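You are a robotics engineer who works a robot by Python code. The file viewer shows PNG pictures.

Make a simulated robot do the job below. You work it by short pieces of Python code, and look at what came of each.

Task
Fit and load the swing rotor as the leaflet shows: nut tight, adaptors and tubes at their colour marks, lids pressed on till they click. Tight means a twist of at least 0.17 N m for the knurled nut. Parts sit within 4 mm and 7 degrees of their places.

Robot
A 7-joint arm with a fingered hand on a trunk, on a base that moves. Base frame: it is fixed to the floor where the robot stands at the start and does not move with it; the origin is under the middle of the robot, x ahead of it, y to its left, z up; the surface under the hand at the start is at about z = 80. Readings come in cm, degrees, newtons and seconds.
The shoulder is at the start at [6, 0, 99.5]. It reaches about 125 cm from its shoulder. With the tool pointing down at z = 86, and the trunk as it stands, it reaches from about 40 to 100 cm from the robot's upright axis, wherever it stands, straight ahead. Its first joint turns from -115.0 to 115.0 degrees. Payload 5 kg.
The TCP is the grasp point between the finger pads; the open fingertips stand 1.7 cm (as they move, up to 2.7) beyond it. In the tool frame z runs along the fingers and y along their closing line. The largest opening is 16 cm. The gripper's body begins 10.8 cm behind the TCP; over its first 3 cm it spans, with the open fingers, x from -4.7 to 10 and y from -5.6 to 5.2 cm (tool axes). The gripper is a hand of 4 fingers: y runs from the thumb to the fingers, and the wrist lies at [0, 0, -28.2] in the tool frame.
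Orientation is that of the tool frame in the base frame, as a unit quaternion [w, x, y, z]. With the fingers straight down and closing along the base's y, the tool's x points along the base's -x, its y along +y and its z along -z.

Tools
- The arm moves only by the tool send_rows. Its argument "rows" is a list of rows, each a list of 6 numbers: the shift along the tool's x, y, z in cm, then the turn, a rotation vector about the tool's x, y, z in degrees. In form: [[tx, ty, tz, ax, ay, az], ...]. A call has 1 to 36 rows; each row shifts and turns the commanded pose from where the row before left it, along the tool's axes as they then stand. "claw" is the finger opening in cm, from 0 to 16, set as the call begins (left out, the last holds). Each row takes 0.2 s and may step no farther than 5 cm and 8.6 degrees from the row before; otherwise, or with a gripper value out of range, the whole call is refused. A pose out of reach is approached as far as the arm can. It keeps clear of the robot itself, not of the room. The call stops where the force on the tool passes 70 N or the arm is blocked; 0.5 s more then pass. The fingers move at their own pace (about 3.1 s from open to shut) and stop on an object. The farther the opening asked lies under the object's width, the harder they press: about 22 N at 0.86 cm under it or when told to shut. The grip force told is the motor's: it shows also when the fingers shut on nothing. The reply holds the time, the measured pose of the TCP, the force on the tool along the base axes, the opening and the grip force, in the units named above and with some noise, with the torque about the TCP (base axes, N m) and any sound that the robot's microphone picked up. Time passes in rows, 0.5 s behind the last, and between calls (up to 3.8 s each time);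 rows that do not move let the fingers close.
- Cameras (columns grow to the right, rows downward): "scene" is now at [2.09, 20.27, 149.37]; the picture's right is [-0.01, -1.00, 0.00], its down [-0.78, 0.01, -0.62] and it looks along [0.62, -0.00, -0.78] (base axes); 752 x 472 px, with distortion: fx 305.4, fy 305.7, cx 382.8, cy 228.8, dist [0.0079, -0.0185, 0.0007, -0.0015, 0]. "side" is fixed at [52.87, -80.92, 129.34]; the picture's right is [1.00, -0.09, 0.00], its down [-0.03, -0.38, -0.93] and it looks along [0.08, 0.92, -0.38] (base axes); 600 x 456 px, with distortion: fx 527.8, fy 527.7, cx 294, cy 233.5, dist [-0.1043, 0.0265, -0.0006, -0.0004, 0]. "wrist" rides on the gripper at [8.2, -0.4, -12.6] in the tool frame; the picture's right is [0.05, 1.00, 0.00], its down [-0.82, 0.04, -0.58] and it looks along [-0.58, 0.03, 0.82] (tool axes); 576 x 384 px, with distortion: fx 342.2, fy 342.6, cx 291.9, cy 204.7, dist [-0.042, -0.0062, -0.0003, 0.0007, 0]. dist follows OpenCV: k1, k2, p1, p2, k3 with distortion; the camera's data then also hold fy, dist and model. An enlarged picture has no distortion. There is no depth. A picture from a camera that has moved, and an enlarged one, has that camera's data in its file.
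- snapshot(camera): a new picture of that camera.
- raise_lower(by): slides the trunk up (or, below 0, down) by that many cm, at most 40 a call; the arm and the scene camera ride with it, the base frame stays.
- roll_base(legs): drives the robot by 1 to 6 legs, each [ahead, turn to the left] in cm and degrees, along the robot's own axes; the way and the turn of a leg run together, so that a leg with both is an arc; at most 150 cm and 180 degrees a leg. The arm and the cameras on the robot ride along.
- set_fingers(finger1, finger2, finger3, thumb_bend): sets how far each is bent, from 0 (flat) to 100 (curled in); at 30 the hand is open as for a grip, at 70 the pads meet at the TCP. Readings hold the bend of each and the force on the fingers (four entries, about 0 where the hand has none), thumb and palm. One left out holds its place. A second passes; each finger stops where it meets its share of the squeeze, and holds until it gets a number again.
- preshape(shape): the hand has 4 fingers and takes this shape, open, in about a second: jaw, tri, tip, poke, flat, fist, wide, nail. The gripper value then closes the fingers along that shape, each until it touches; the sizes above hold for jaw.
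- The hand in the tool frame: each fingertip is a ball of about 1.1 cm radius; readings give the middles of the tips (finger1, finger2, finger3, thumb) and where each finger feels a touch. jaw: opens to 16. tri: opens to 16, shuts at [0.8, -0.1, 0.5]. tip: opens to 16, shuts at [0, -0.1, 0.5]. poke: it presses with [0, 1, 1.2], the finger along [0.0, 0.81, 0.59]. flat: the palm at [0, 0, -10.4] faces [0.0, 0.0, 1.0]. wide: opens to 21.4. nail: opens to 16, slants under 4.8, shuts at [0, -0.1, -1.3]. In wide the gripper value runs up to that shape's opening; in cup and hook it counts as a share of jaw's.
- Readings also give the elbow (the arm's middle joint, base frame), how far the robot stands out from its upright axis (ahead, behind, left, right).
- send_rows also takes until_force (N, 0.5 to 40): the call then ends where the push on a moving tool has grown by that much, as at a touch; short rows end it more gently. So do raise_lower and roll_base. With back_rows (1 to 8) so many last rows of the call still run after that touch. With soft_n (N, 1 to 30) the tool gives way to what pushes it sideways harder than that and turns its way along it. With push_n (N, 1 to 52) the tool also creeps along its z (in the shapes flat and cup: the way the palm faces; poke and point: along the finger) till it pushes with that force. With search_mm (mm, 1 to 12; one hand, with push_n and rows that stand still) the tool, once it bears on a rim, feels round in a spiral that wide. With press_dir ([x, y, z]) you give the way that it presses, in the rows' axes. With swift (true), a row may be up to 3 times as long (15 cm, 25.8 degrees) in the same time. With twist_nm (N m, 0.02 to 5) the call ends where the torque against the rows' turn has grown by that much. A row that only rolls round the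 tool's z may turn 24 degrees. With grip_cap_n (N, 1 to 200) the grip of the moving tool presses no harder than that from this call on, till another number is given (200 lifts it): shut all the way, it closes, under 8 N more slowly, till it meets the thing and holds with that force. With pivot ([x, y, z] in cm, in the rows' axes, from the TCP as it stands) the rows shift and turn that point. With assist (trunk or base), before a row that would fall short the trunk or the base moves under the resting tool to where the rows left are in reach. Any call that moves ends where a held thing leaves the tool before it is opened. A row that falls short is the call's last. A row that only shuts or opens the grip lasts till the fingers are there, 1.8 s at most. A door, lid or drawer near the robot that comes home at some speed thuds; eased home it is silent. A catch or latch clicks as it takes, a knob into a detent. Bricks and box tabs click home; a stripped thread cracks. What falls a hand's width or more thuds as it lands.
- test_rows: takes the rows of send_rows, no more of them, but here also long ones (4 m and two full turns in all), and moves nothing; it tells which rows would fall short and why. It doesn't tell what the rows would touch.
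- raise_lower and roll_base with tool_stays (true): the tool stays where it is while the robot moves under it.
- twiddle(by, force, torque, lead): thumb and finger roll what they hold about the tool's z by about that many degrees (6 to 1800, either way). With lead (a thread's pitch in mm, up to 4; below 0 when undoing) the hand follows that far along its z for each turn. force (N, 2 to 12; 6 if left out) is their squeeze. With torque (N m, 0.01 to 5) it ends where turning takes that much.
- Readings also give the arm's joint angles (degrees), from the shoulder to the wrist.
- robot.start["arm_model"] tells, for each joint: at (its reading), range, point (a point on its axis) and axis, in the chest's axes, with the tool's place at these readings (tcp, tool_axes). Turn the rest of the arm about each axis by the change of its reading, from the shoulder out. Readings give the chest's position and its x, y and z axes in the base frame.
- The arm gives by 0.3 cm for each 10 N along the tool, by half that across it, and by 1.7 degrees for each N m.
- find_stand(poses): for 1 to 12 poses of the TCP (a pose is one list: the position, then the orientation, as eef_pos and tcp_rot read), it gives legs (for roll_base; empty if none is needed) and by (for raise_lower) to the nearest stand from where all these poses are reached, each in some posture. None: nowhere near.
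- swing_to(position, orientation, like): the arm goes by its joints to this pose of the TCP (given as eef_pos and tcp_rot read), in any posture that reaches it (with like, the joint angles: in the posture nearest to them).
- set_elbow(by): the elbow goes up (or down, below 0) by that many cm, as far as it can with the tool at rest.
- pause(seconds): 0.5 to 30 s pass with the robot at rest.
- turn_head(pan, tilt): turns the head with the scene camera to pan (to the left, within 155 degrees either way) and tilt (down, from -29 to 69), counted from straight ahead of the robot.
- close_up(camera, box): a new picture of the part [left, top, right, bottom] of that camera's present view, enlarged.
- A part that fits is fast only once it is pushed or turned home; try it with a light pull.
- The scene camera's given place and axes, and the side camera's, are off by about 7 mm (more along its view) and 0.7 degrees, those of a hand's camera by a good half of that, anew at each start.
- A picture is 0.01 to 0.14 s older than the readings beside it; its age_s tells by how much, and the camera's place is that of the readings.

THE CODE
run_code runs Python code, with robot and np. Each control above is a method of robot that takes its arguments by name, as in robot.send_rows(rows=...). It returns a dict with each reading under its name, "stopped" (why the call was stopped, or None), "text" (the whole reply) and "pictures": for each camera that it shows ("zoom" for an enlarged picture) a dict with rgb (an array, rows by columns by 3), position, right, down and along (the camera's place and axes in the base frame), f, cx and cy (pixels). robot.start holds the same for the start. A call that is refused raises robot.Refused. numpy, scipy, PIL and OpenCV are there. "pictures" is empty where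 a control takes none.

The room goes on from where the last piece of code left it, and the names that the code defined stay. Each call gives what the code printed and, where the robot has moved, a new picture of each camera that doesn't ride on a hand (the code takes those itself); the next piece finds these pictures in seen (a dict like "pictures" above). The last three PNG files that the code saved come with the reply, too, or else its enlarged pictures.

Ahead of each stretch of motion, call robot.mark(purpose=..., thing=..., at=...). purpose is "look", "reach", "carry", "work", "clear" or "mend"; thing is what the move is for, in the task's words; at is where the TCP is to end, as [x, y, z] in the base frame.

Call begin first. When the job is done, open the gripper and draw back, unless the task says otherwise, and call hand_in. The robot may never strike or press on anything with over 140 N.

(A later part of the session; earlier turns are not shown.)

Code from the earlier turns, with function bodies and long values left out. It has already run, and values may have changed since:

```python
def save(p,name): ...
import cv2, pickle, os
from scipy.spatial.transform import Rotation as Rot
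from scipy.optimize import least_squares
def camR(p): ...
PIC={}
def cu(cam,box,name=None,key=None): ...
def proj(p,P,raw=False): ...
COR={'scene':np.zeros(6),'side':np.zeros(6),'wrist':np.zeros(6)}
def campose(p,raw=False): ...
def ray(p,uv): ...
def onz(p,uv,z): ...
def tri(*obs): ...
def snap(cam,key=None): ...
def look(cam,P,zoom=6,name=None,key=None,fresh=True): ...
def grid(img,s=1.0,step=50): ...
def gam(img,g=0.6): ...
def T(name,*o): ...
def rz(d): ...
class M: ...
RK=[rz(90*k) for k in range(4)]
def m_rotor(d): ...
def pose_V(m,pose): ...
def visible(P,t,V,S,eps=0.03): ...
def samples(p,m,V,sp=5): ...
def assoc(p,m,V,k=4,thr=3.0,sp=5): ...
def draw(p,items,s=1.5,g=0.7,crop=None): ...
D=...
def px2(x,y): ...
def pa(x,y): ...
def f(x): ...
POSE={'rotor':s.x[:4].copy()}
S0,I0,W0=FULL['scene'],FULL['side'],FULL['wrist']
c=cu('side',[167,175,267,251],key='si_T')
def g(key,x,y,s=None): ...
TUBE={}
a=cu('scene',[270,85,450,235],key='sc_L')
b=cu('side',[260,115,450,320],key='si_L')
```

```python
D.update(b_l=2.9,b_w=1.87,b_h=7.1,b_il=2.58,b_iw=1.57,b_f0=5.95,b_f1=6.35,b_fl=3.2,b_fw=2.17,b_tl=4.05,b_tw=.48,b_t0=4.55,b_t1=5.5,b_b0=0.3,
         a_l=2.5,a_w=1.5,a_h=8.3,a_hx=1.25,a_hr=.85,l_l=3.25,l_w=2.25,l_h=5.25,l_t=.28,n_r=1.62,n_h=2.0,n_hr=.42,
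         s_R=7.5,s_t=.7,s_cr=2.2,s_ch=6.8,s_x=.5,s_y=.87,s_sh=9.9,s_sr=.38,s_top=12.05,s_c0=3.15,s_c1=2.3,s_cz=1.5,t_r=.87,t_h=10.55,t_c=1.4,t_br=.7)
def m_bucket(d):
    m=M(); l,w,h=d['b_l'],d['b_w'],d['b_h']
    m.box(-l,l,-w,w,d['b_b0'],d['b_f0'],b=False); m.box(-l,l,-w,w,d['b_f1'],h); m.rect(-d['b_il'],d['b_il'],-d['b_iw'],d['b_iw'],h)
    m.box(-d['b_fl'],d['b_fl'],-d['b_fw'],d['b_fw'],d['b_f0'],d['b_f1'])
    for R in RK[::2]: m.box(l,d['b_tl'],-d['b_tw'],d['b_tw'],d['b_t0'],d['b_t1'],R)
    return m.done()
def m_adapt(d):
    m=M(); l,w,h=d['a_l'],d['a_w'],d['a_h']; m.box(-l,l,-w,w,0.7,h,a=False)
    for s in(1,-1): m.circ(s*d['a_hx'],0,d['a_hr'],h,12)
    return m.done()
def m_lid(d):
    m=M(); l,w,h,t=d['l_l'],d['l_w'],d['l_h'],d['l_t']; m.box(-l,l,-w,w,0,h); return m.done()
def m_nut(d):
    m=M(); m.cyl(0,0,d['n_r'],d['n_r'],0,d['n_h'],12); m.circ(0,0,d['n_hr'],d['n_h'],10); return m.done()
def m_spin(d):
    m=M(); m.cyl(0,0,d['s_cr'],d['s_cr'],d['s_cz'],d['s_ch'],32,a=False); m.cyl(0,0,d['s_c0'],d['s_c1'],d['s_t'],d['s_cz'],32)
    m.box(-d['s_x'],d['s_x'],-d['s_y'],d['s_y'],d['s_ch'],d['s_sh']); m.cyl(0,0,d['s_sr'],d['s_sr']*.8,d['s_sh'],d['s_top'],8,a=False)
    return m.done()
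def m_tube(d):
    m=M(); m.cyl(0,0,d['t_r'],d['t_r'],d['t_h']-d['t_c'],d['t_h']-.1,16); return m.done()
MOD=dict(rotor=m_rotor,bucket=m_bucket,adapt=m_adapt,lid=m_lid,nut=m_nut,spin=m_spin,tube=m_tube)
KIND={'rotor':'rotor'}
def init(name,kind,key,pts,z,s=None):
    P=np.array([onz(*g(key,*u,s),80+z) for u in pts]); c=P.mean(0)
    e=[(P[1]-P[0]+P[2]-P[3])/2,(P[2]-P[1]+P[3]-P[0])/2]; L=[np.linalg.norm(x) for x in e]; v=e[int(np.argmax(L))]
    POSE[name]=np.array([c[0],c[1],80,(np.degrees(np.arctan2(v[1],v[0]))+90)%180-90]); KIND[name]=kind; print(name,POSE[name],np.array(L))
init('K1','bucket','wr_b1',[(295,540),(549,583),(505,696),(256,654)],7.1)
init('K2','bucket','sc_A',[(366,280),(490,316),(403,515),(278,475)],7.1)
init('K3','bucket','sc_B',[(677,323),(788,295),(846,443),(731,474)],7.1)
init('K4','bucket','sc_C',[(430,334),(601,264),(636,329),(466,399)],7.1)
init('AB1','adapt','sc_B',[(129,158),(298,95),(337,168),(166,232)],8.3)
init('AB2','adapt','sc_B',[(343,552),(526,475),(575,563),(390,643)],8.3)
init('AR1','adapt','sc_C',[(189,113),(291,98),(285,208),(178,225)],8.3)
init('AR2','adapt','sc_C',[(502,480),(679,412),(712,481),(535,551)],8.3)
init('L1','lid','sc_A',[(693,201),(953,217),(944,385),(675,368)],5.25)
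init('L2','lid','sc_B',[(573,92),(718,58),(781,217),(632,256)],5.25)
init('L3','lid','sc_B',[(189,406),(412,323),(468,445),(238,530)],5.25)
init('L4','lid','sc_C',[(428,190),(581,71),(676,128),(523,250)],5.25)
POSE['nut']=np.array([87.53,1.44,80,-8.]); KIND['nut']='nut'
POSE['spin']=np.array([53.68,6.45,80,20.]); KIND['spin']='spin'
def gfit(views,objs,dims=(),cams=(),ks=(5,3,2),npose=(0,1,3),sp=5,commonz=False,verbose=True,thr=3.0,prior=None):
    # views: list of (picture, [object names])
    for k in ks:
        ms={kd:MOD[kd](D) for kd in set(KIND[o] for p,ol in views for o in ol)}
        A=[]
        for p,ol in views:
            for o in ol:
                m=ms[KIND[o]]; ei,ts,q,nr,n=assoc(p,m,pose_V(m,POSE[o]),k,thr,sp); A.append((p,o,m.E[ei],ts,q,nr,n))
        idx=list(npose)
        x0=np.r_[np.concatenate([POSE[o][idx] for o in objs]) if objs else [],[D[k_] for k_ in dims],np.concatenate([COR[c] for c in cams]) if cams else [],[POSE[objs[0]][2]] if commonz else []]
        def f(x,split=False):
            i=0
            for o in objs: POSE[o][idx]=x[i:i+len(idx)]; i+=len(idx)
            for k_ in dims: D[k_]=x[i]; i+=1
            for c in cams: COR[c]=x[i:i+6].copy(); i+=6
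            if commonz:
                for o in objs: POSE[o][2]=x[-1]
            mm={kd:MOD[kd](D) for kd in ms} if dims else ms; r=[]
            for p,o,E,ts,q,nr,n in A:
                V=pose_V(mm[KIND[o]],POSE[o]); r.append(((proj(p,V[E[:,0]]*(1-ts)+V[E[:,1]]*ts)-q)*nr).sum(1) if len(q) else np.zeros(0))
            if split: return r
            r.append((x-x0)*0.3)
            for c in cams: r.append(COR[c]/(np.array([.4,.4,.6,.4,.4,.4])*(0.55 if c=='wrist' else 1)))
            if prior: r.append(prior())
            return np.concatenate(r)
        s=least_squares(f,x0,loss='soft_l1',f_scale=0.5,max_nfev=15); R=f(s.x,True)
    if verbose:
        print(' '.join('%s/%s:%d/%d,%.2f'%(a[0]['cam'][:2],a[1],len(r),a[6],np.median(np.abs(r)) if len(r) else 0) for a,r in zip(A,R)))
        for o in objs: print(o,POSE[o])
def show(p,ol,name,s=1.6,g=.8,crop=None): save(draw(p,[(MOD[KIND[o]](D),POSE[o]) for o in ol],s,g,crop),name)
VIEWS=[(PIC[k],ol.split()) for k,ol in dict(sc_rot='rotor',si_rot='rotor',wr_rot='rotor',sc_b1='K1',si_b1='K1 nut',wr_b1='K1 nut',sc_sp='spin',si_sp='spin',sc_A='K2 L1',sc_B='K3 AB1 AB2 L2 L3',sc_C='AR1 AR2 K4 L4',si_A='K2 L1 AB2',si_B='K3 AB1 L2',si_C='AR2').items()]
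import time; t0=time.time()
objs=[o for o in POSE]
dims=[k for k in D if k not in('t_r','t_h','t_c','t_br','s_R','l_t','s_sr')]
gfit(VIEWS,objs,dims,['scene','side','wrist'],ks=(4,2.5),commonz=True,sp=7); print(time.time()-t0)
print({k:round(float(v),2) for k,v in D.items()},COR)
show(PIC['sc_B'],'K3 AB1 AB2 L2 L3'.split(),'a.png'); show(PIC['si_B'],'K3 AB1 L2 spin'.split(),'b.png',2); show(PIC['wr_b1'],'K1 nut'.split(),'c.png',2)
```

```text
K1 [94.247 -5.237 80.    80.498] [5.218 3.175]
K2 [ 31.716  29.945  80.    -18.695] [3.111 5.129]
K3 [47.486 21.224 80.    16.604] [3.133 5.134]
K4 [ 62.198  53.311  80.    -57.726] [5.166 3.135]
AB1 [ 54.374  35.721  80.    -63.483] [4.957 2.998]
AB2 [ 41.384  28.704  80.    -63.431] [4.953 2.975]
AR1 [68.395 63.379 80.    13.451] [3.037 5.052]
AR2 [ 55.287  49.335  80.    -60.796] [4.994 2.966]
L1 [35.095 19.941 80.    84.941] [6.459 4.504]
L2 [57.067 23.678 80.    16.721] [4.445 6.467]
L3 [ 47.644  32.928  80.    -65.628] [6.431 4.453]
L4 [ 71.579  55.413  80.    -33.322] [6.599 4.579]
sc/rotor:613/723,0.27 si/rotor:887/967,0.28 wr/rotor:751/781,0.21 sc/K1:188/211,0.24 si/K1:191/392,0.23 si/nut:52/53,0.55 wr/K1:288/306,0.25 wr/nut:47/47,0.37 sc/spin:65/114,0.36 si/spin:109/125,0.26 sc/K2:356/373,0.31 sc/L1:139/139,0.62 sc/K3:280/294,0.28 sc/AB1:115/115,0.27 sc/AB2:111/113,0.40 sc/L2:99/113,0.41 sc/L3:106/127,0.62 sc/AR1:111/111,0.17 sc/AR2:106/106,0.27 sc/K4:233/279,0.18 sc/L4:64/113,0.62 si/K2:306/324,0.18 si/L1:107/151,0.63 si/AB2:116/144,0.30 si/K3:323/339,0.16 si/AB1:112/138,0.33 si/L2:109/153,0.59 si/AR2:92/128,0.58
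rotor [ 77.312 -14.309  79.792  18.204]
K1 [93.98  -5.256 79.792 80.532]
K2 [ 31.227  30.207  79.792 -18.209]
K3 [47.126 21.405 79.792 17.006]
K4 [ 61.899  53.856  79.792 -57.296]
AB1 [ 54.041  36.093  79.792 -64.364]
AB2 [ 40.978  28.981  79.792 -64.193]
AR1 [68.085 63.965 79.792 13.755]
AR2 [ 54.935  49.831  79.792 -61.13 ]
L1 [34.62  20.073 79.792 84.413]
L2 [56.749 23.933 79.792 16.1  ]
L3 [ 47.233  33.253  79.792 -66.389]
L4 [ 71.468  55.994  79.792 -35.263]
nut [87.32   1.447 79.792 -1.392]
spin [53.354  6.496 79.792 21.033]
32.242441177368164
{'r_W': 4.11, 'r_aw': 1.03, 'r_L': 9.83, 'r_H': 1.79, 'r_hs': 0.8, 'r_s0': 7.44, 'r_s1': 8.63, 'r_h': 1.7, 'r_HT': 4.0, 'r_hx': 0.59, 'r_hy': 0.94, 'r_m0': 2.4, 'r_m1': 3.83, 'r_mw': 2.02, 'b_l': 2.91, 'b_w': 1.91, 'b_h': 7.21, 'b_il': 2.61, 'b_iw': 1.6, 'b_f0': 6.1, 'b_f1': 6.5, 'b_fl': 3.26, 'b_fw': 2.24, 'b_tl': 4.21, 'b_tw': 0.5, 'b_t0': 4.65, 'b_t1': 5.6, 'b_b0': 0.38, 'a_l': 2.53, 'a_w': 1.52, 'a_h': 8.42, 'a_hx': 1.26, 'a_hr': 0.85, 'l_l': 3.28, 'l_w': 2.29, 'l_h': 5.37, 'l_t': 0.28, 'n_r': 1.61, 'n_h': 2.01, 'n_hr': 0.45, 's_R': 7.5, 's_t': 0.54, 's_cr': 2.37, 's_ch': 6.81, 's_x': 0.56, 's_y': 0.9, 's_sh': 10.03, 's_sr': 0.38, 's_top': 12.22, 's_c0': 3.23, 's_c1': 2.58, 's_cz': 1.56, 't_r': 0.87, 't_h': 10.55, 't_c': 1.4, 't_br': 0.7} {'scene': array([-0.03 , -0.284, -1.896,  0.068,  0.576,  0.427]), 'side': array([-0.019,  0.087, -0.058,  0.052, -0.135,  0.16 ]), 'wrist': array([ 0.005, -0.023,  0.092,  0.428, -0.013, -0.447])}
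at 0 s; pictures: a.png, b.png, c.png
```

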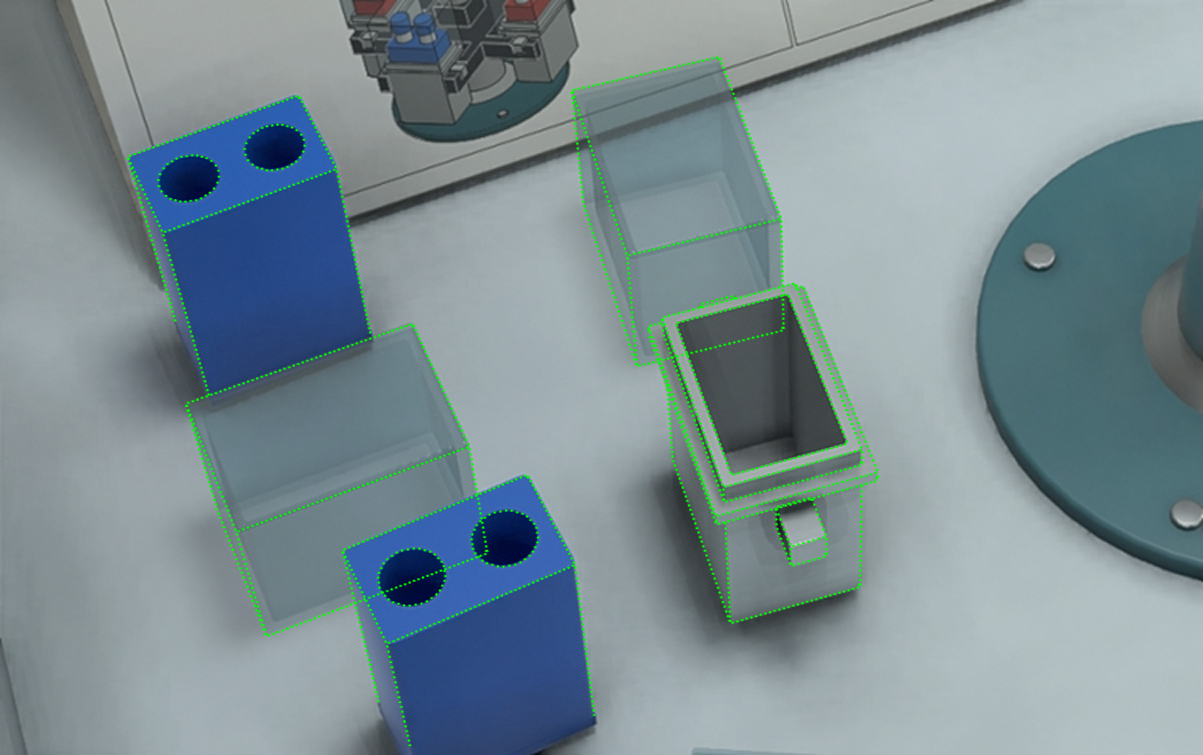

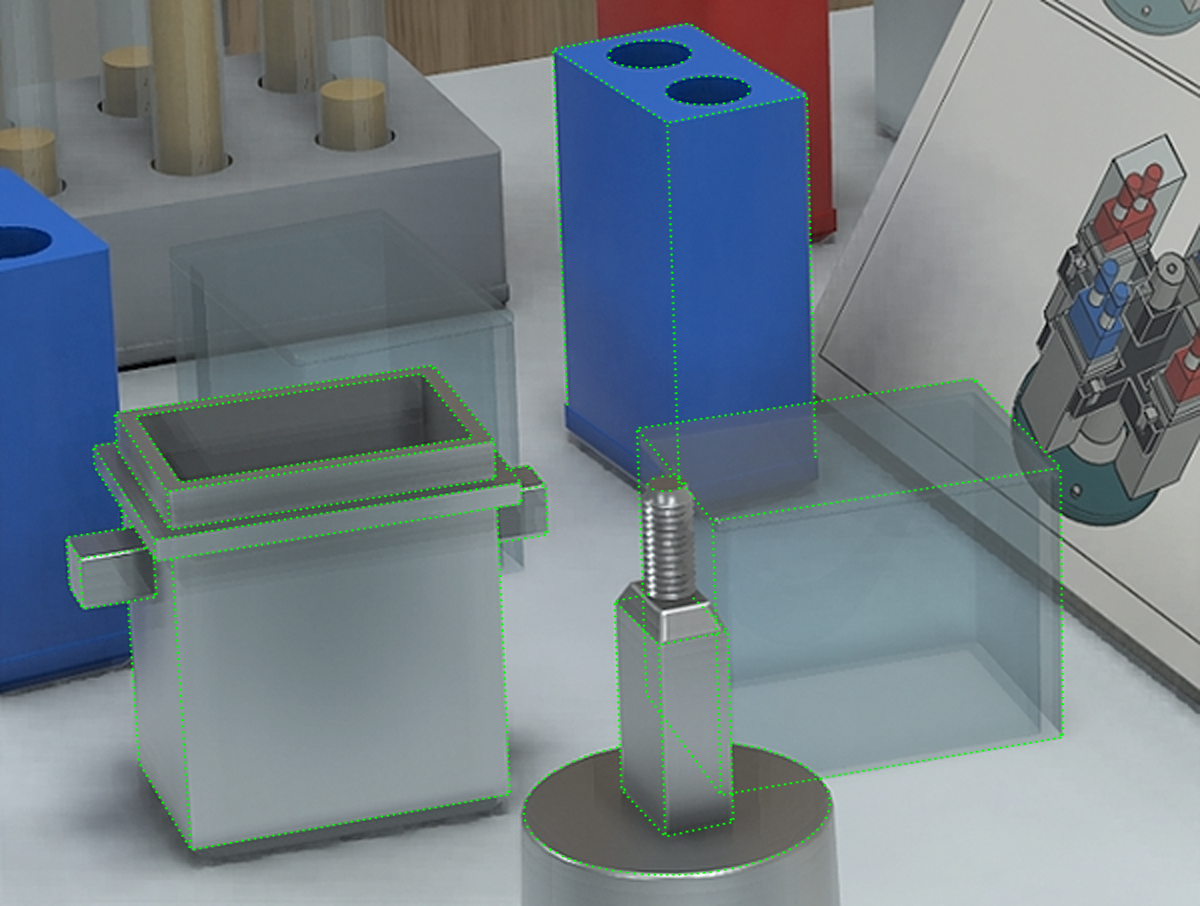

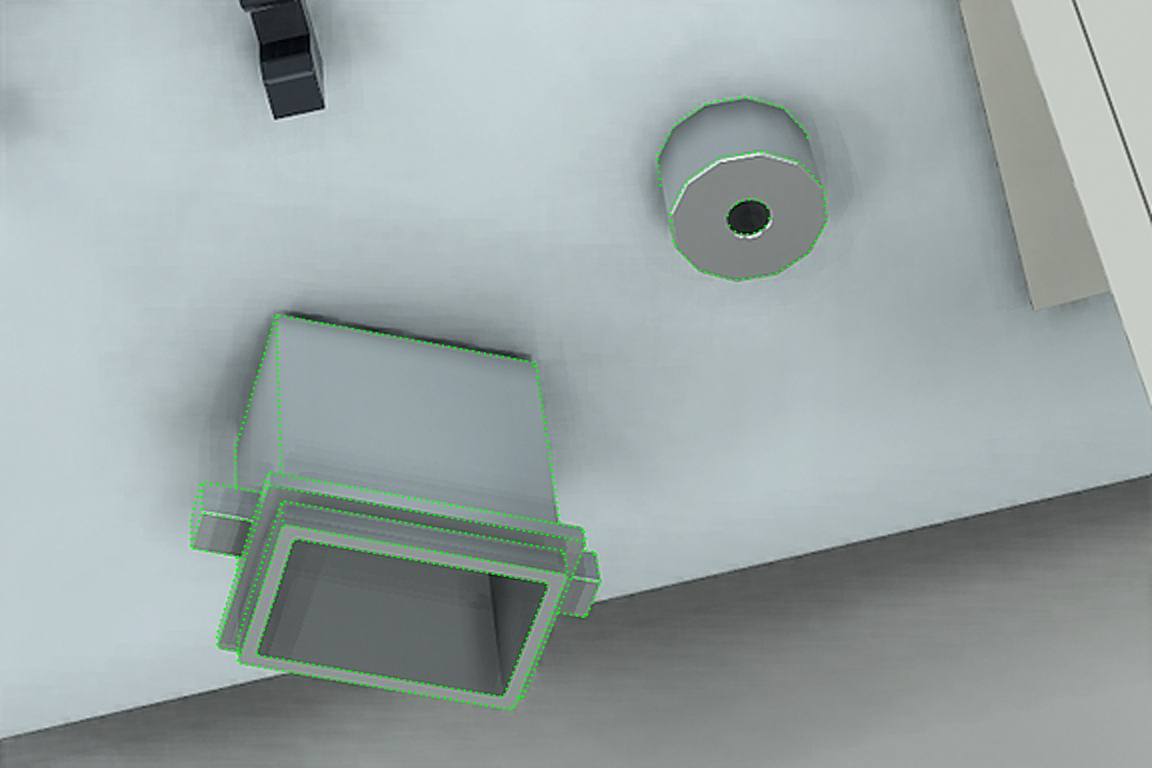

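```python
ST=robot.start
def Rq(q): return Rot.from_quat([q[1],q[2],q[3],q[0]]).as_matrix()
def tips(r): return np.array(r['fingertips'])@Rq(r['tcp_rot']).T+np.array(r['eef_pos'])
print(tips(ST))
def ball(im,p,P,r,s,col=(0,255,0)):
    R,t=campose(p); d=P-t; d/=np.linalg.norm(d); e1=np.cross(d,[0.1,0.2,1]); e1/=np.linalg.norm(e1); e2=np.cross(d,e1)
    a=np.arange(48)*np.pi/24; L=np.linalg.norm(P-t); rr=r/np.sqrt(1-(r/L)**2)
    for x,y in proj(p,P+rr*(np.outer(np.cos(a),e1)+np.outer(np.sin(a),e2))): cv2.circle(im,(int(round(((x+.5)*s-.5)*16)),int(round(((y+.5)*s-.5)*16))),12,col,-1,cv2.LINE_AA,4)
def showtips(p,r,name,s=1.5,g=.6,ol=()):
    im=draw(p,[(MOD[KIND[o]](D),POSE[o]) for o in ol],s,g)
    for P in tips(r): ball(im,p,P,1.1,s,(255,0,255))
    save(im,name)
a=cu('scene',[460,0,610,130],key='sc_H'); b=cu('side',[220,0,420,152],key='si_H')
showtips(a,ST,'a.png',1.6); showtips(b,ST,'b.png',2); showtips(W0,ST,'c.png',2)
```

```text
[[ 59.918  -1.923 116.368]
 [ 62.948  -2.039 116.328]
 [ 65.948  -1.905 116.398]
 [ 62.882 -20.169 116.612]]
at 0 s; pictures: a.png, b.png, c.png
```

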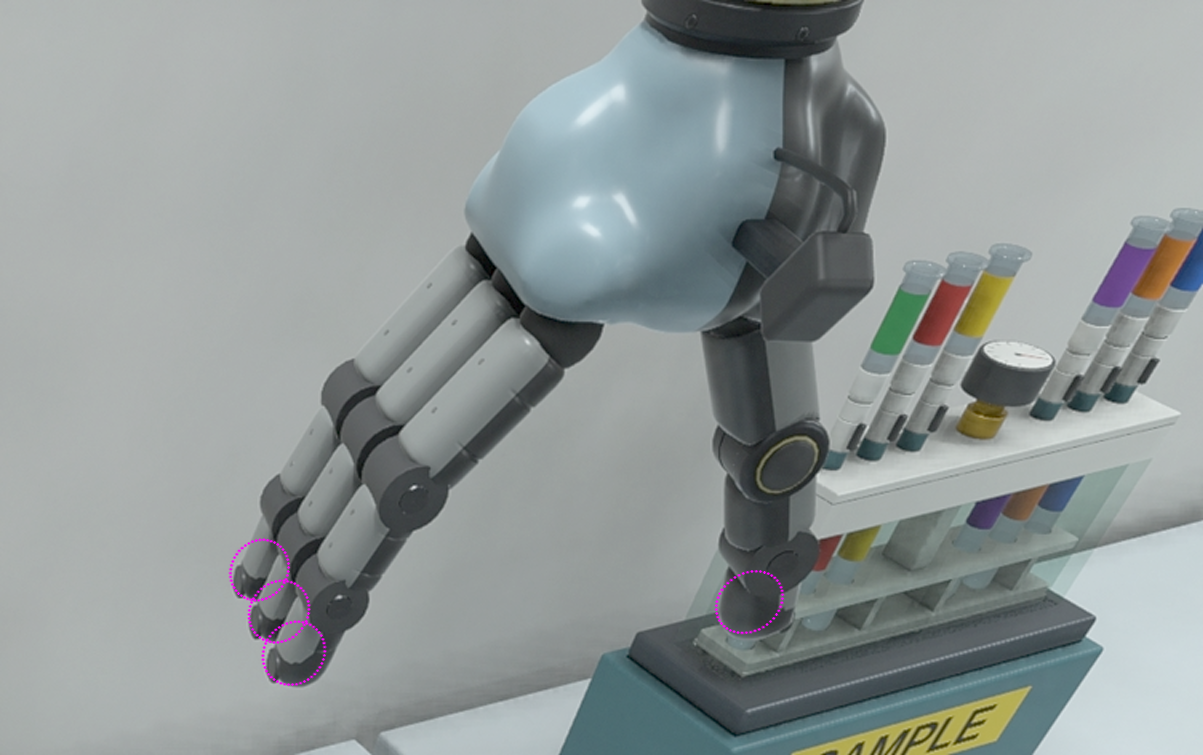

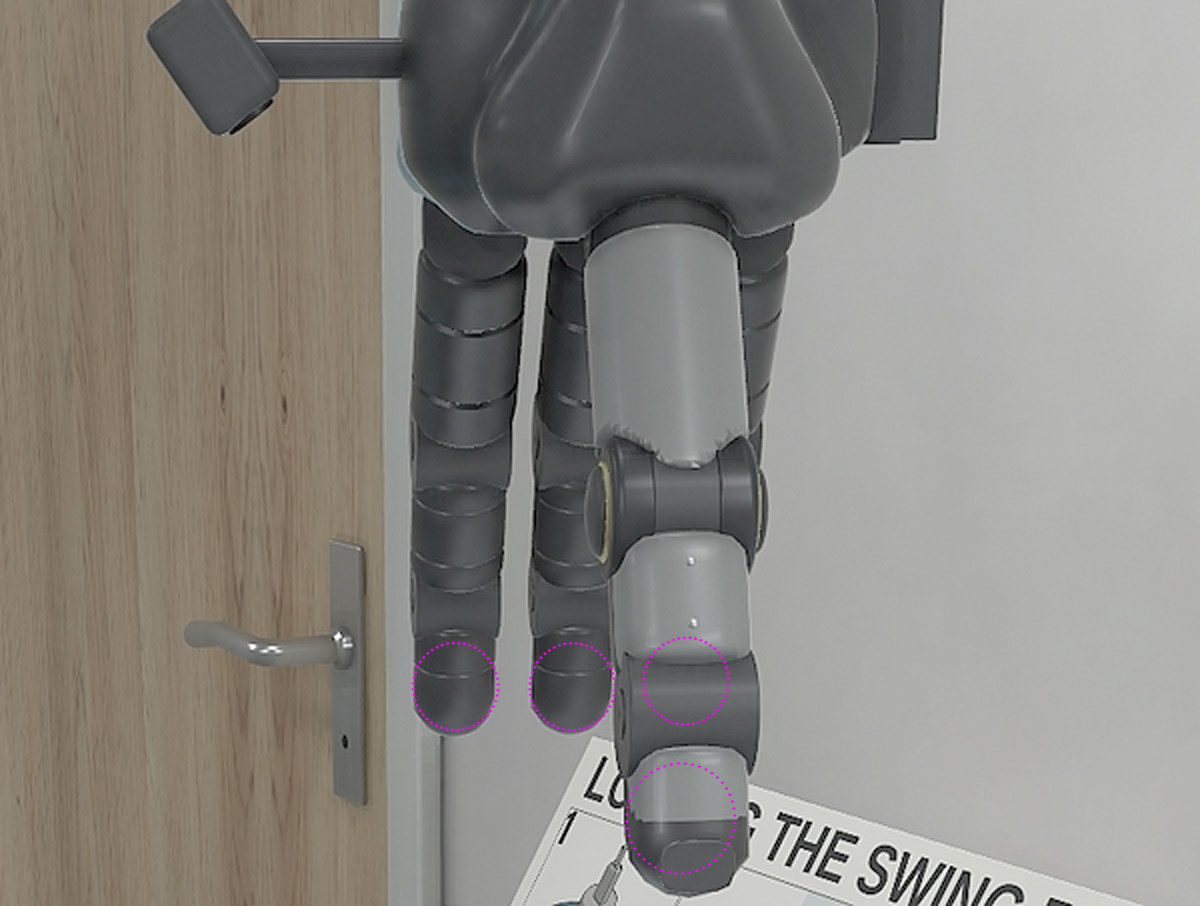

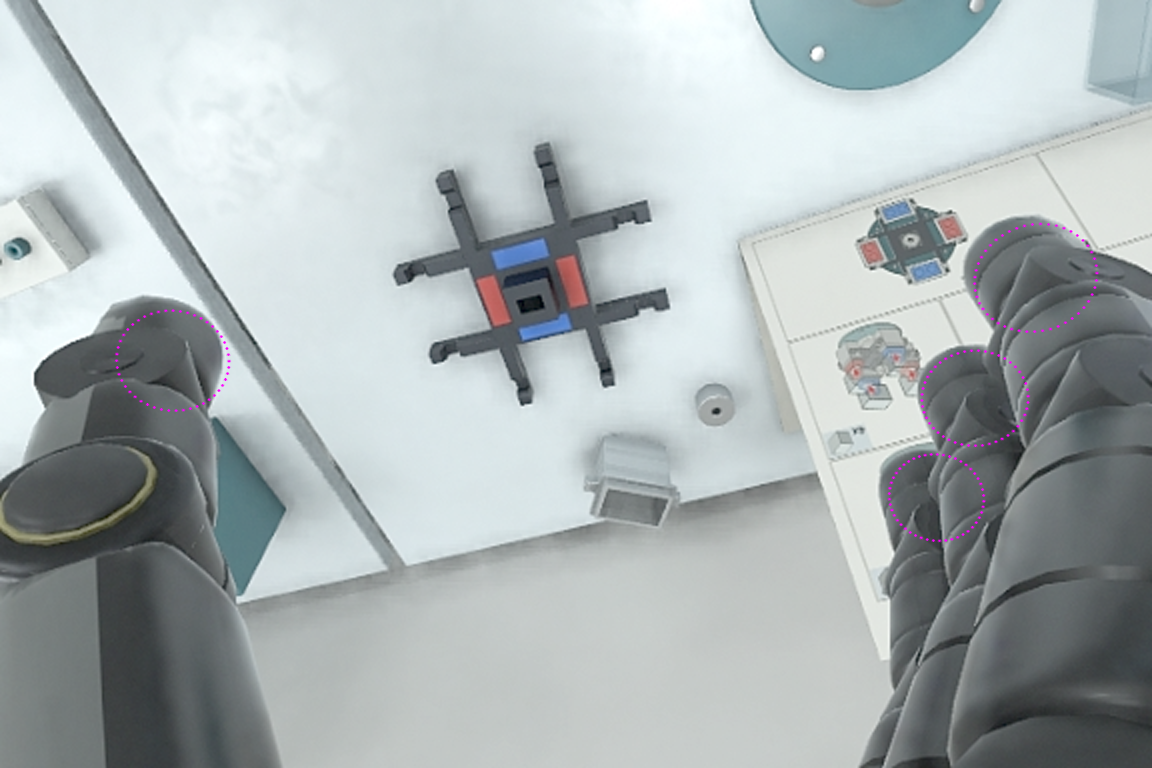

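```python
R0=np.diag([-1.,1,-1])
def RT(psi,tx=0,ty=0): return rz(psi)@R0@Rot.from_rotvec(np.radians([tx,ty,0])).as_matrix()
CMD={'p':np.array(ST['eef_pos'],float),'R':R0.copy()}
LAST={'r':ST}; LOG=[]
def rep(r,full=False):
    LAST['r']=r; LOG.append({k:v for k,v in r.items() if k!='pictures'})
    if full: print(r['text']); return
    R=Rq(r['tcp_rot']); e=np.degrees(Rot.from_matrix(R@CMD['R'].T).as_rotvec())
    print('t',r['time_s'],'pos',r['eef_pos'],'dcmd',np.round(np.array(r['eef_pos'])-CMD['p'],2),'drot',np.round(e,1),'F',r['ft_force'],'T',r['ft_torque'],'gap',r['finger_gap'],'grip',r['grip_force'],'ff',r['finger forces'],'stop',r['stopped'])
    known=('time_s','eef_pos','tcp_rot','ft_force','ft_torque','finger_gap','grip_force','shape','bend','finger forces','fingertips','joint angles','elbow','trunk travel','robot x','stands out','chest','head pan')
    for l in r['text'].split('\n'):
        if l.strip() and not l.startswith(known): print('   >',l)
def to_rows(poses,p=None,R=None):
    p=CMD['p'] if p is None else p; R=CMD['R'] if R is None else R; rows=[]
    for q,Q in poses:
        rows.append([float(x) for x in np.r_[R.T@(q-p),np.degrees(Rot.from_matrix(R.T@Q).as_rotvec())]]); p,R=q,Q
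    return rows
def send(poses,**k):
    rows=to_rows(poses); r=robot.send_rows(rows=rows,**k)
    if r['stopped'] is None: CMD['p'],CMD['R']=np.array(poses[-1][0],float),poses[-1][1]
    else: CMD['p']=np.array(r['eef_pos'],float)
    rep(r); return r
def par(R):
    # yaw, tx, ty of a nearly downward tool
    z=R[:,2]; ax=np.cross([0,0,-1.],z); s=np.linalg.norm(ax); Rt=Rot.from_rotvec(ax/s*np.arcsin(min(s,1))).as_matrix() if s>1e-9 else np.eye(3)
    Y=Rt.T@R@R0; psi=np.degrees(np.arctan2(Y[1,0],Y[0,0])); t=np.degrees(Rot.from_matrix((rz(psi)@R0).T@R).as_rotvec())
    return np.array([psi,t[0],t[1]])
CMD['psi']=0.
def cur_par():
    a=par(CMD['R']); a[0]+=360*np.round((CMD['psi']-a[0])/360); return a
def path(wps,v=4.2,w=7.5,rad=5.0,acc=1.2,vend=None,start=None):
    # wps: [x,y,z,yaw,tx,ty]; corners are rounded; v cm/row, w deg/row
    W=[np.r_[CMD['p'],cur_par()] if start is None else np.array(start,float)]+[np.r_[x,np.zeros(6-len(x))].astype(float) for x in wps]
    sc=np.array([1,1,1,v/w,v/w,v/w]); ln=lambda d: max(np.linalg.norm(d[:3]),np.linalg.norm(d[3:])*v/w)
    pts=[W[0]]
    for i in range(1,len(W)-1):
        a,b=W[i-1]-W[i],W[i+1]-W[i]; la,lb=ln(a),ln(b)
        ra=rad[i-1] if np.ndim(rad) else rad
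        A=W[i]+a*min(ra/max(la,1e-6),0.5); B=W[i]+b*min(ra/max(lb,1e-6),0.5)
        for t in np.linspace(0,1,15): pts.append((1-t)**2*A+2*t*(1-t)*W[i]+t*t*B)
    pts.append(W[-1]); pts=np.array(pts); s=np.r_[0,np.cumsum([ln(d)+1e-9 for d in np.diff(pts,axis=0)])]; L=s[-1]
    ss=np.linspace(0,L,600); mid=(ss[1:]+ss[:-1])/2
    vel=np.minimum(v,np.minimum(np.sqrt(2*acc*mid+.02),np.sqrt(2*acc*0.7*(L-mid)+.02))); tt=np.r_[0,np.cumsum(np.diff(ss)/vel)]
    n=max(1,int(np.ceil(tt[-1]))); sk=np.interp(np.arange(1,n+1)/n*tt[-1],tt,ss)
    return np.array([np.interp(sk,s,pts[:,j]) for j in range(6)]).T
def P2(X): return [(x[:3].copy(),RT(*x[3:])) for x in X]
def go(wps,claw=None,v=4.2,w=7.5,rad=5.0,acc=1.2,**k):
    X=path(wps,v,w,rad,acc); r=None
    for i in range(0,len(X),36):
        kk=dict(k)
        if claw is not None and i==0: kk['claw']=claw
        r=send(P2(X[i:i+36]),**kk)
        if r['stopped']: break
        CMD['psi']=X[i:i+36][-1][3]
    return r
robot.mark(purpose='reach',thing='rotor',at=[77.3,-14.3,84.3])
r=robot.preshape(shape='tip'); rep(r,True)
r=go([[77.3,-14.3,93,18.2]],claw=5.2); print(r['text'])
```

```text
time_s: 0.9
eef_pos: [62.9, -10.97, 117.01]
tcp_rot: [0.0, 0.001, 1.0, 0.001]
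ft_force: [0.3, 0.1, -1.1]
ft_torque: [-0.02, 0.0, 0.03]
finger_gap: 15.99
grip_force: 0.0
shape: tip
bend: [2.0, 30.0, 2.0, 25.0]
finger forces: [0.1, 0.0, 0.1, 0.0, 0.1, 0.0]
fingertips: [[2.94, 12.42, -1.34], [-0.03, 8.93, 0.7], [-3.01, 12.43, -1.47], [-0.02, -9.29, 0.45]]
joint angles: [24.5, 8.9, 15.5, 90.6, -2.3, 80.8, -98.8]
elbow: [17.34, -3.89, 148.11]
trunk travel left (down, up): [-35.0, 64.0]
robot x, y, heading: [0.08, 0.08, -0.1]
stands out: [67.9, 31.0, 35.0, 35.0]
chest position: [-0.07, 0.08, 99.46]
chest axes: [[1.0, 0.0, -0.0001], [0.0, 1.0, 0.0], [0.0001, 0.0, 1.0]]
head pan, tilt: [-0.4, 51.4]
t 3.6 pos [77.24, -14.25, 92.9] dcmd [-0.06  0.05 -0.1 ] drot [ 0.1  0.1 -0.3] F [0.1, 0.2, 0.9] T [0.01, -0.02, 0.01] gap 5.22 grip 0.1 ff [0.1, 0.1, 0.0, 0.1, 0.0, 0.0] stop None
   > joints allow a turn about the tool's z of: [320.0, -30.0]
time_s: 3.6
eef_pos: [77.24, -14.25, 92.9]
tcp_rot: [-0.001, -0.156, 0.988, 0.001]
ft_force: [0.1, 0.2, 0.9]
ft_torque: [0.01, -0.02, 0.01]
finger_gap: 5.22
grip_force: 0.1
shape: tip
bend: [3.0, 59.0, 3.0, 56.0]
finger forces: [0.1, 0.1, 0.0, 0.1, 0.0, 0.0]
fingertips: [[3.03, 12.19, -1.2], [0.04, 3.38, 0.62], [-3.03, 12.24, -1.26], [0.03, -4.14, 0.4]]
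joint angles: [22.5, 33.0, 16.3, 86.6, -9.9, 61.9, -112.0]
elbow: [34.91, -10.48, 139.29]
joints allow a turn about the tool's z of: [320.0, -30.0]
trunk travel left (down, up): [-35.0, 64.0]
robot x, y, heading: [0.08, 0.08, -0.1]
stands out: [82.7, 31.0, 35.0, 35.0]
chest position: [-0.08, 0.09, 99.46]
chest axes: [[1.0, 0.0, 0.0], [0.0, 1.0, -0.0001], [0.0, 0.0001, 1.0]]
head pan, tilt: [-0.4, 51.4]
at 4 s; pictures: scene, side
```

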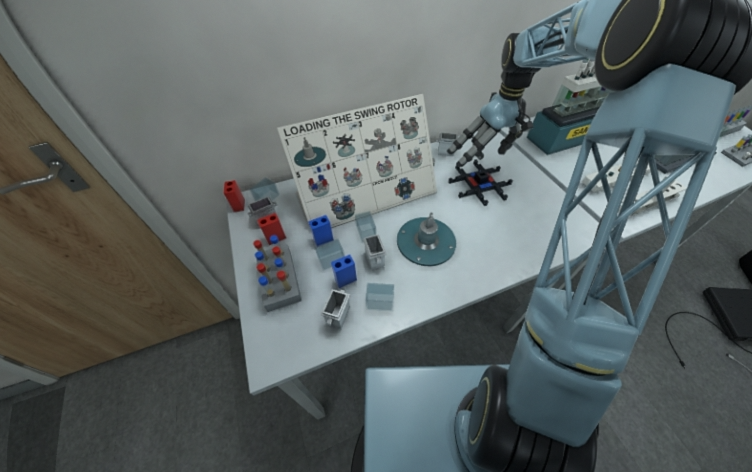

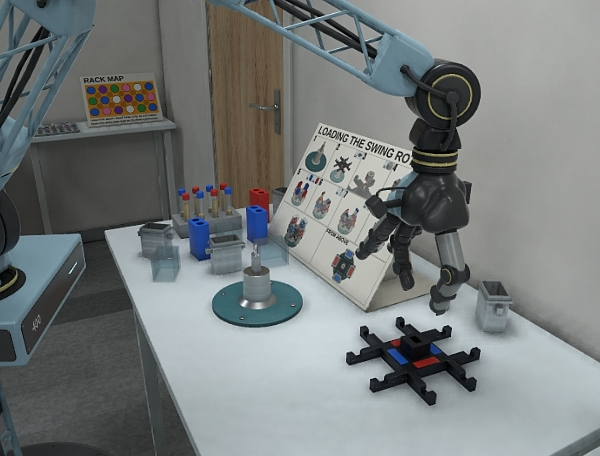

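```python
r=LAST['r']
a=look('scene',[76,-11,100],2.6,key='sc_H1'); b=look('side',[76,-12,104],1.9,key='si_H1'); w=snap('wrist','w1')
showtips(a,r,'a.png',1.6); showtips(b,r,'b.png',2); showtips(w,r,'c.png',2,ol=['rotor','K1','nut'])
print({k:v for k,v in w.items() if k not in('rgb','R0')})
```

```text
{'position': array([ 69.62, -17.32, 105.54]), 'right': array([-0.358,  0.934,  0.001]), 'down': array([0.764, 0.292, 0.576]), 'along': array([ 0.537,  0.207, -0.818]), 'f': 342.2, 'cx': 291.9, 'cy': 204.7, 'fy': 342.6, 'dist': array([-0.042, -0.006, -0.   ,  0.001,  0.   ]), 'model': 'radial', 'age_s': 0.019, 'cam': 'wrist'}
at 4 s; pictures: a.png, b.png, c.png
```

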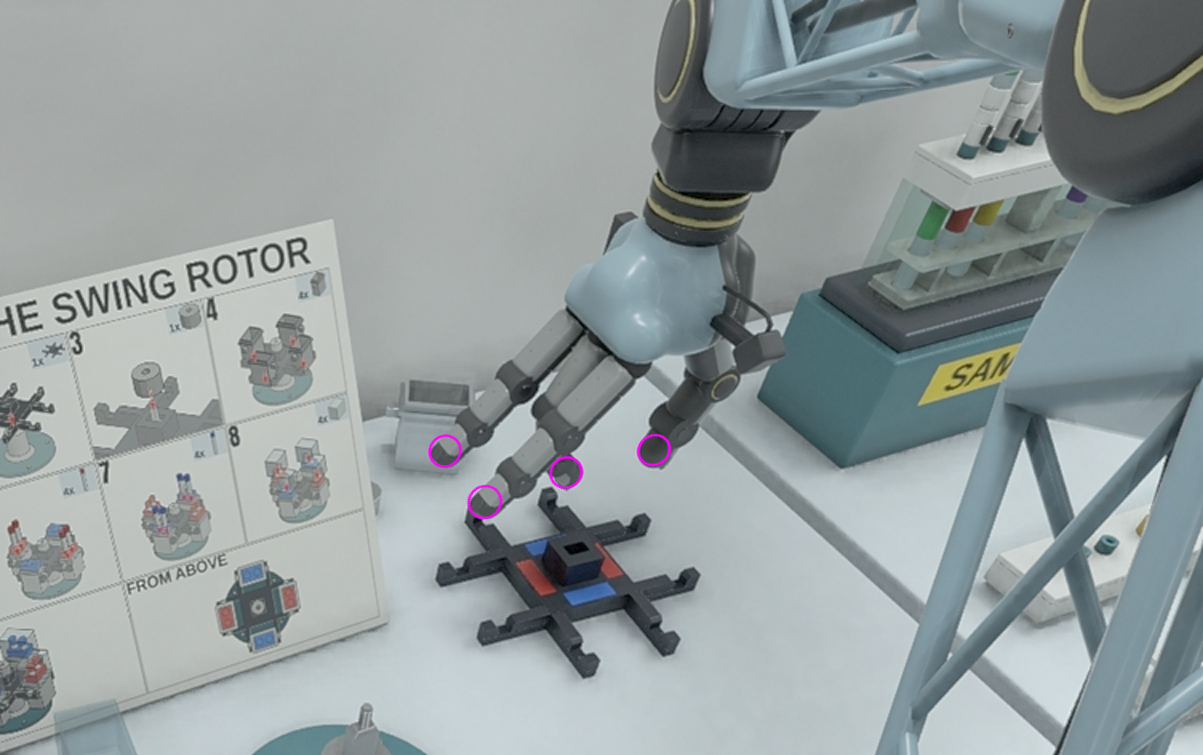

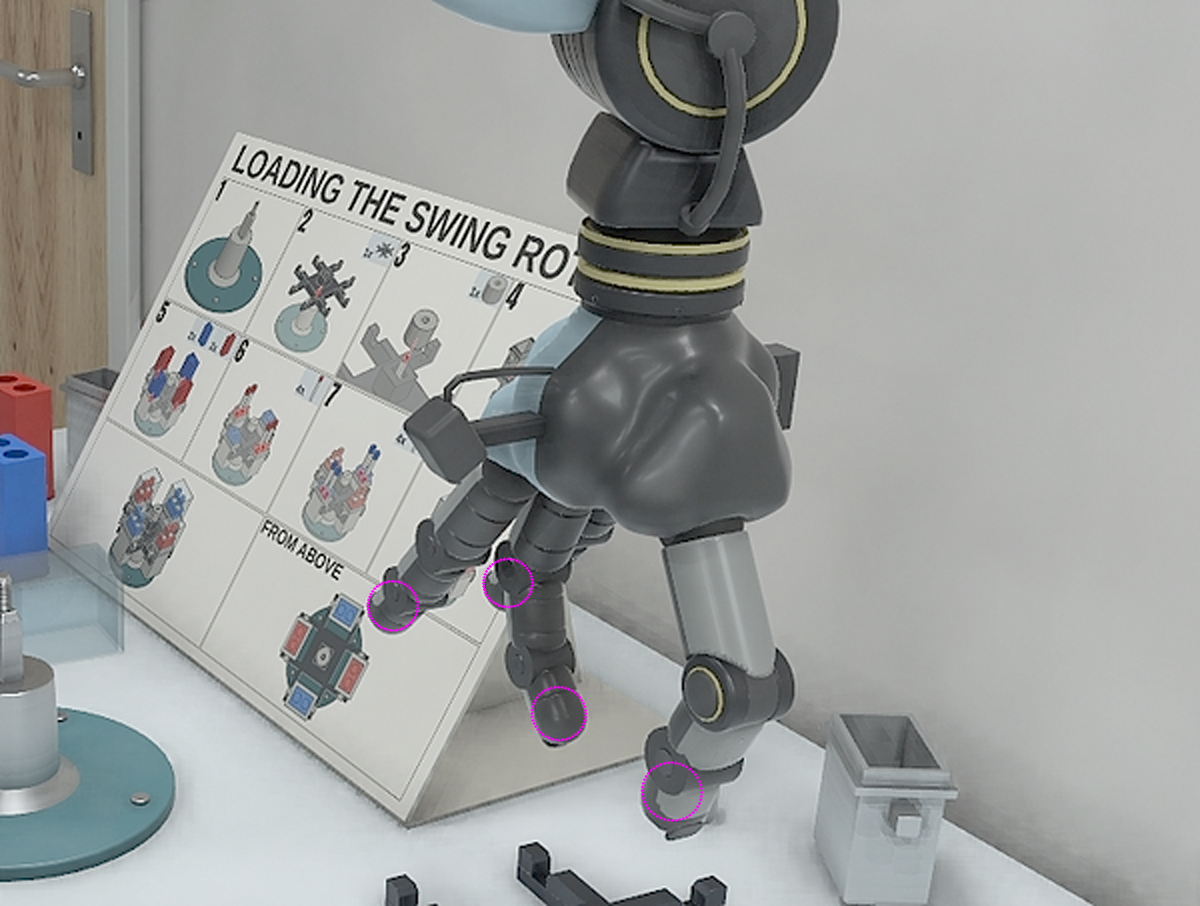

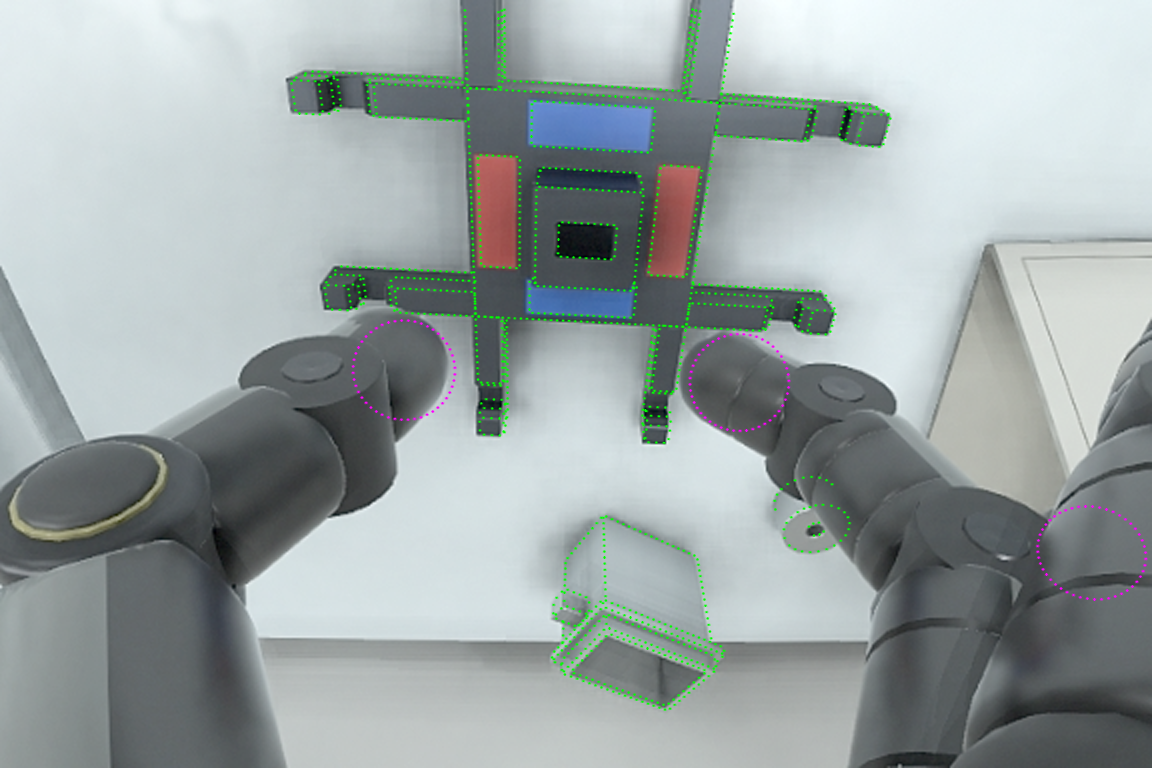

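```python
r=LAST['r']; w=PIC['w1']
Rt=Rq(r['tcp_rot']); pt=np.array(r['eef_pos'])
print('cam in tool now',Rt.T@(w['position']-pt),'start',Rq(ST['tcp_rot']).T@(W0['position']-np.array(ST['eef_pos'])))
print(np.degrees(Rot.from_matrix(Rt.T@camR(w)).as_rotvec()),np.degrees(Rot.from_matrix(Rq(ST['tcp_rot']).T@camR(W0)).as_rotvec()))
def ontoolx(p,uv,x):
    t,d=ray(p,uv); t=Rt.T@(t-pt); d=Rt.T@d; return t+d*(x-t[0])/d[0]
for n,uv,x in[('f2 dip',(842,388),1.3),('f2 pip',(996,535),1.45),('th dip',(312,366),1.55),('th pip',(85,490),1.9)]: print(n,ontoolx(w,px2(*uv),x))
z1=cu('wrist',[130,0,430,200],key='w1_rot'); z2=cu('wrist',[250,245,430,365],key='w1_K1')
V2=VIEWS+[(z1,['rotor']),(z2,['K1'])]
gfit(V2,objs,[],['scene','side','wrist'],ks=(4,2.5),commonz=True,sp=7); print(COR)
showtips(w,r,'c.png',2,ol=['rotor','K1'])
```

```text
cam in tool now [  8.216  -0.544 -12.628] start [  8.169  -0.521 -12.471]
[-28.062 -26.714  83.964] [-28.067 -26.76   83.871]
f2 dip [ 1.3    4.813 -1.425]
f2 pip [ 1.45   5.836 -5.487]
th dip [ 1.55  -5.133 -2.045]
th pip [ 1.9   -6.828 -5.948]
sc/rotor:613/724,0.30 si/rotor:885/967,0.27 wr/rotor:760/782,0.27 sc/K1:193/212,0.24 si/K1:342/394,0.20 si/nut:51/52,0.34 wr/K1:290/310,0.27 wr/nut:47/47,0.13 sc/spin:84/117,0.43 si/spin:110/126,0.29 sc/K2:358/375,0.28 sc/L1:128/128,0.29 sc/K3:281/297,0.26 sc/AB1:115/115,0.29 sc/AB2:111/113,0.37 sc/L2:96/113,0.35 sc/L3:108/128,0.51 sc/AR1:111/111,0.18 sc/AR2:106/106,0.25 sc/K4:233/278,0.15 sc/L4:61/111,0.35 si/K2:303/324,0.21 si/L1:125/151,0.47 si/AB2:118/144,0.31 si/K3:329/342,0.11 si/AB1:113/138,0.39 si/L2:110/154,0.61 si/AR2:97/128,0.37 wr/rotor:931/951,0.34 wr/K1:231/415,0.87
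rotor [ 77.619 -14.296  79.68   18.068]
K1 [94.243 -5.257 79.68  80.44 ]
K2 [ 31.656  30.305  79.68  -18.374]
K3 [47.526 21.476 79.68  17.005]
K4 [ 62.352  53.876  79.68  -57.365]
AB1 [ 54.476  36.138  79.68  -64.534]
AB2 [ 41.397  29.056  79.68  -64.325]
AR1 [68.544 63.959 79.68  13.642]
AR2 [ 55.406  49.868  79.68  -61.553]
L1 [35.065 20.179 79.68  85.182]
L2 [57.16  23.985 79.68  15.931]
L3 [ 47.664  33.318  79.68  -66.547]
L4 [ 71.901  56.012  79.68  -36.198]
nut [87.65   1.426 79.68   0.739]
spin [53.702  6.554 79.68  21.008]
{'scene': array([-0.207, -0.6  , -1.536,  0.016,  0.659,  0.51 ]), 'side': array([0.048, 0.106, 0.022, 0.023, 0.031, 0.198]), 'wrist': array([-0.041,  0.033,  0.519,  0.323,  0.018, -0.342])}
at 4 s; pictures: c.png
```

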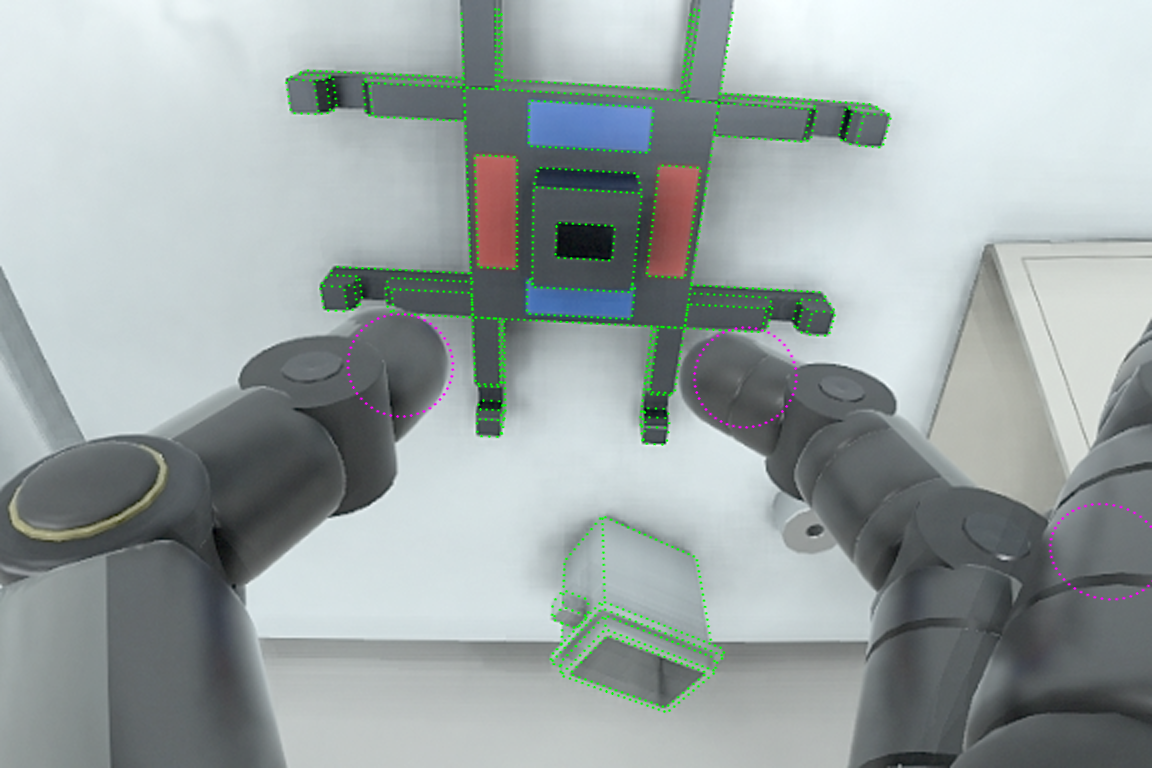

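```python
r=LAST['r']; tp=tips(r); print(tp)
a=look('scene',[76,-10,92],6,key='sc_H2'); b=look('side',[75.5,-12,92],5,key='si_H2'); c=cu('wrist',[150,110,420,290],key='w1_H')
showtips(a,r,'a.png',1.6,.5); showtips(b,r,'b.png',2,.5); showtips(c,r,'c.png',2,.5)
```

```text
[[ 70.604  -3.589  94.133]
 [ 76.159 -11.046  92.288]
 [ 76.354  -1.674  94.183]
 [ 78.486 -18.197  92.491]]
at 4 s; pictures: a.png, b.png, c.png
```

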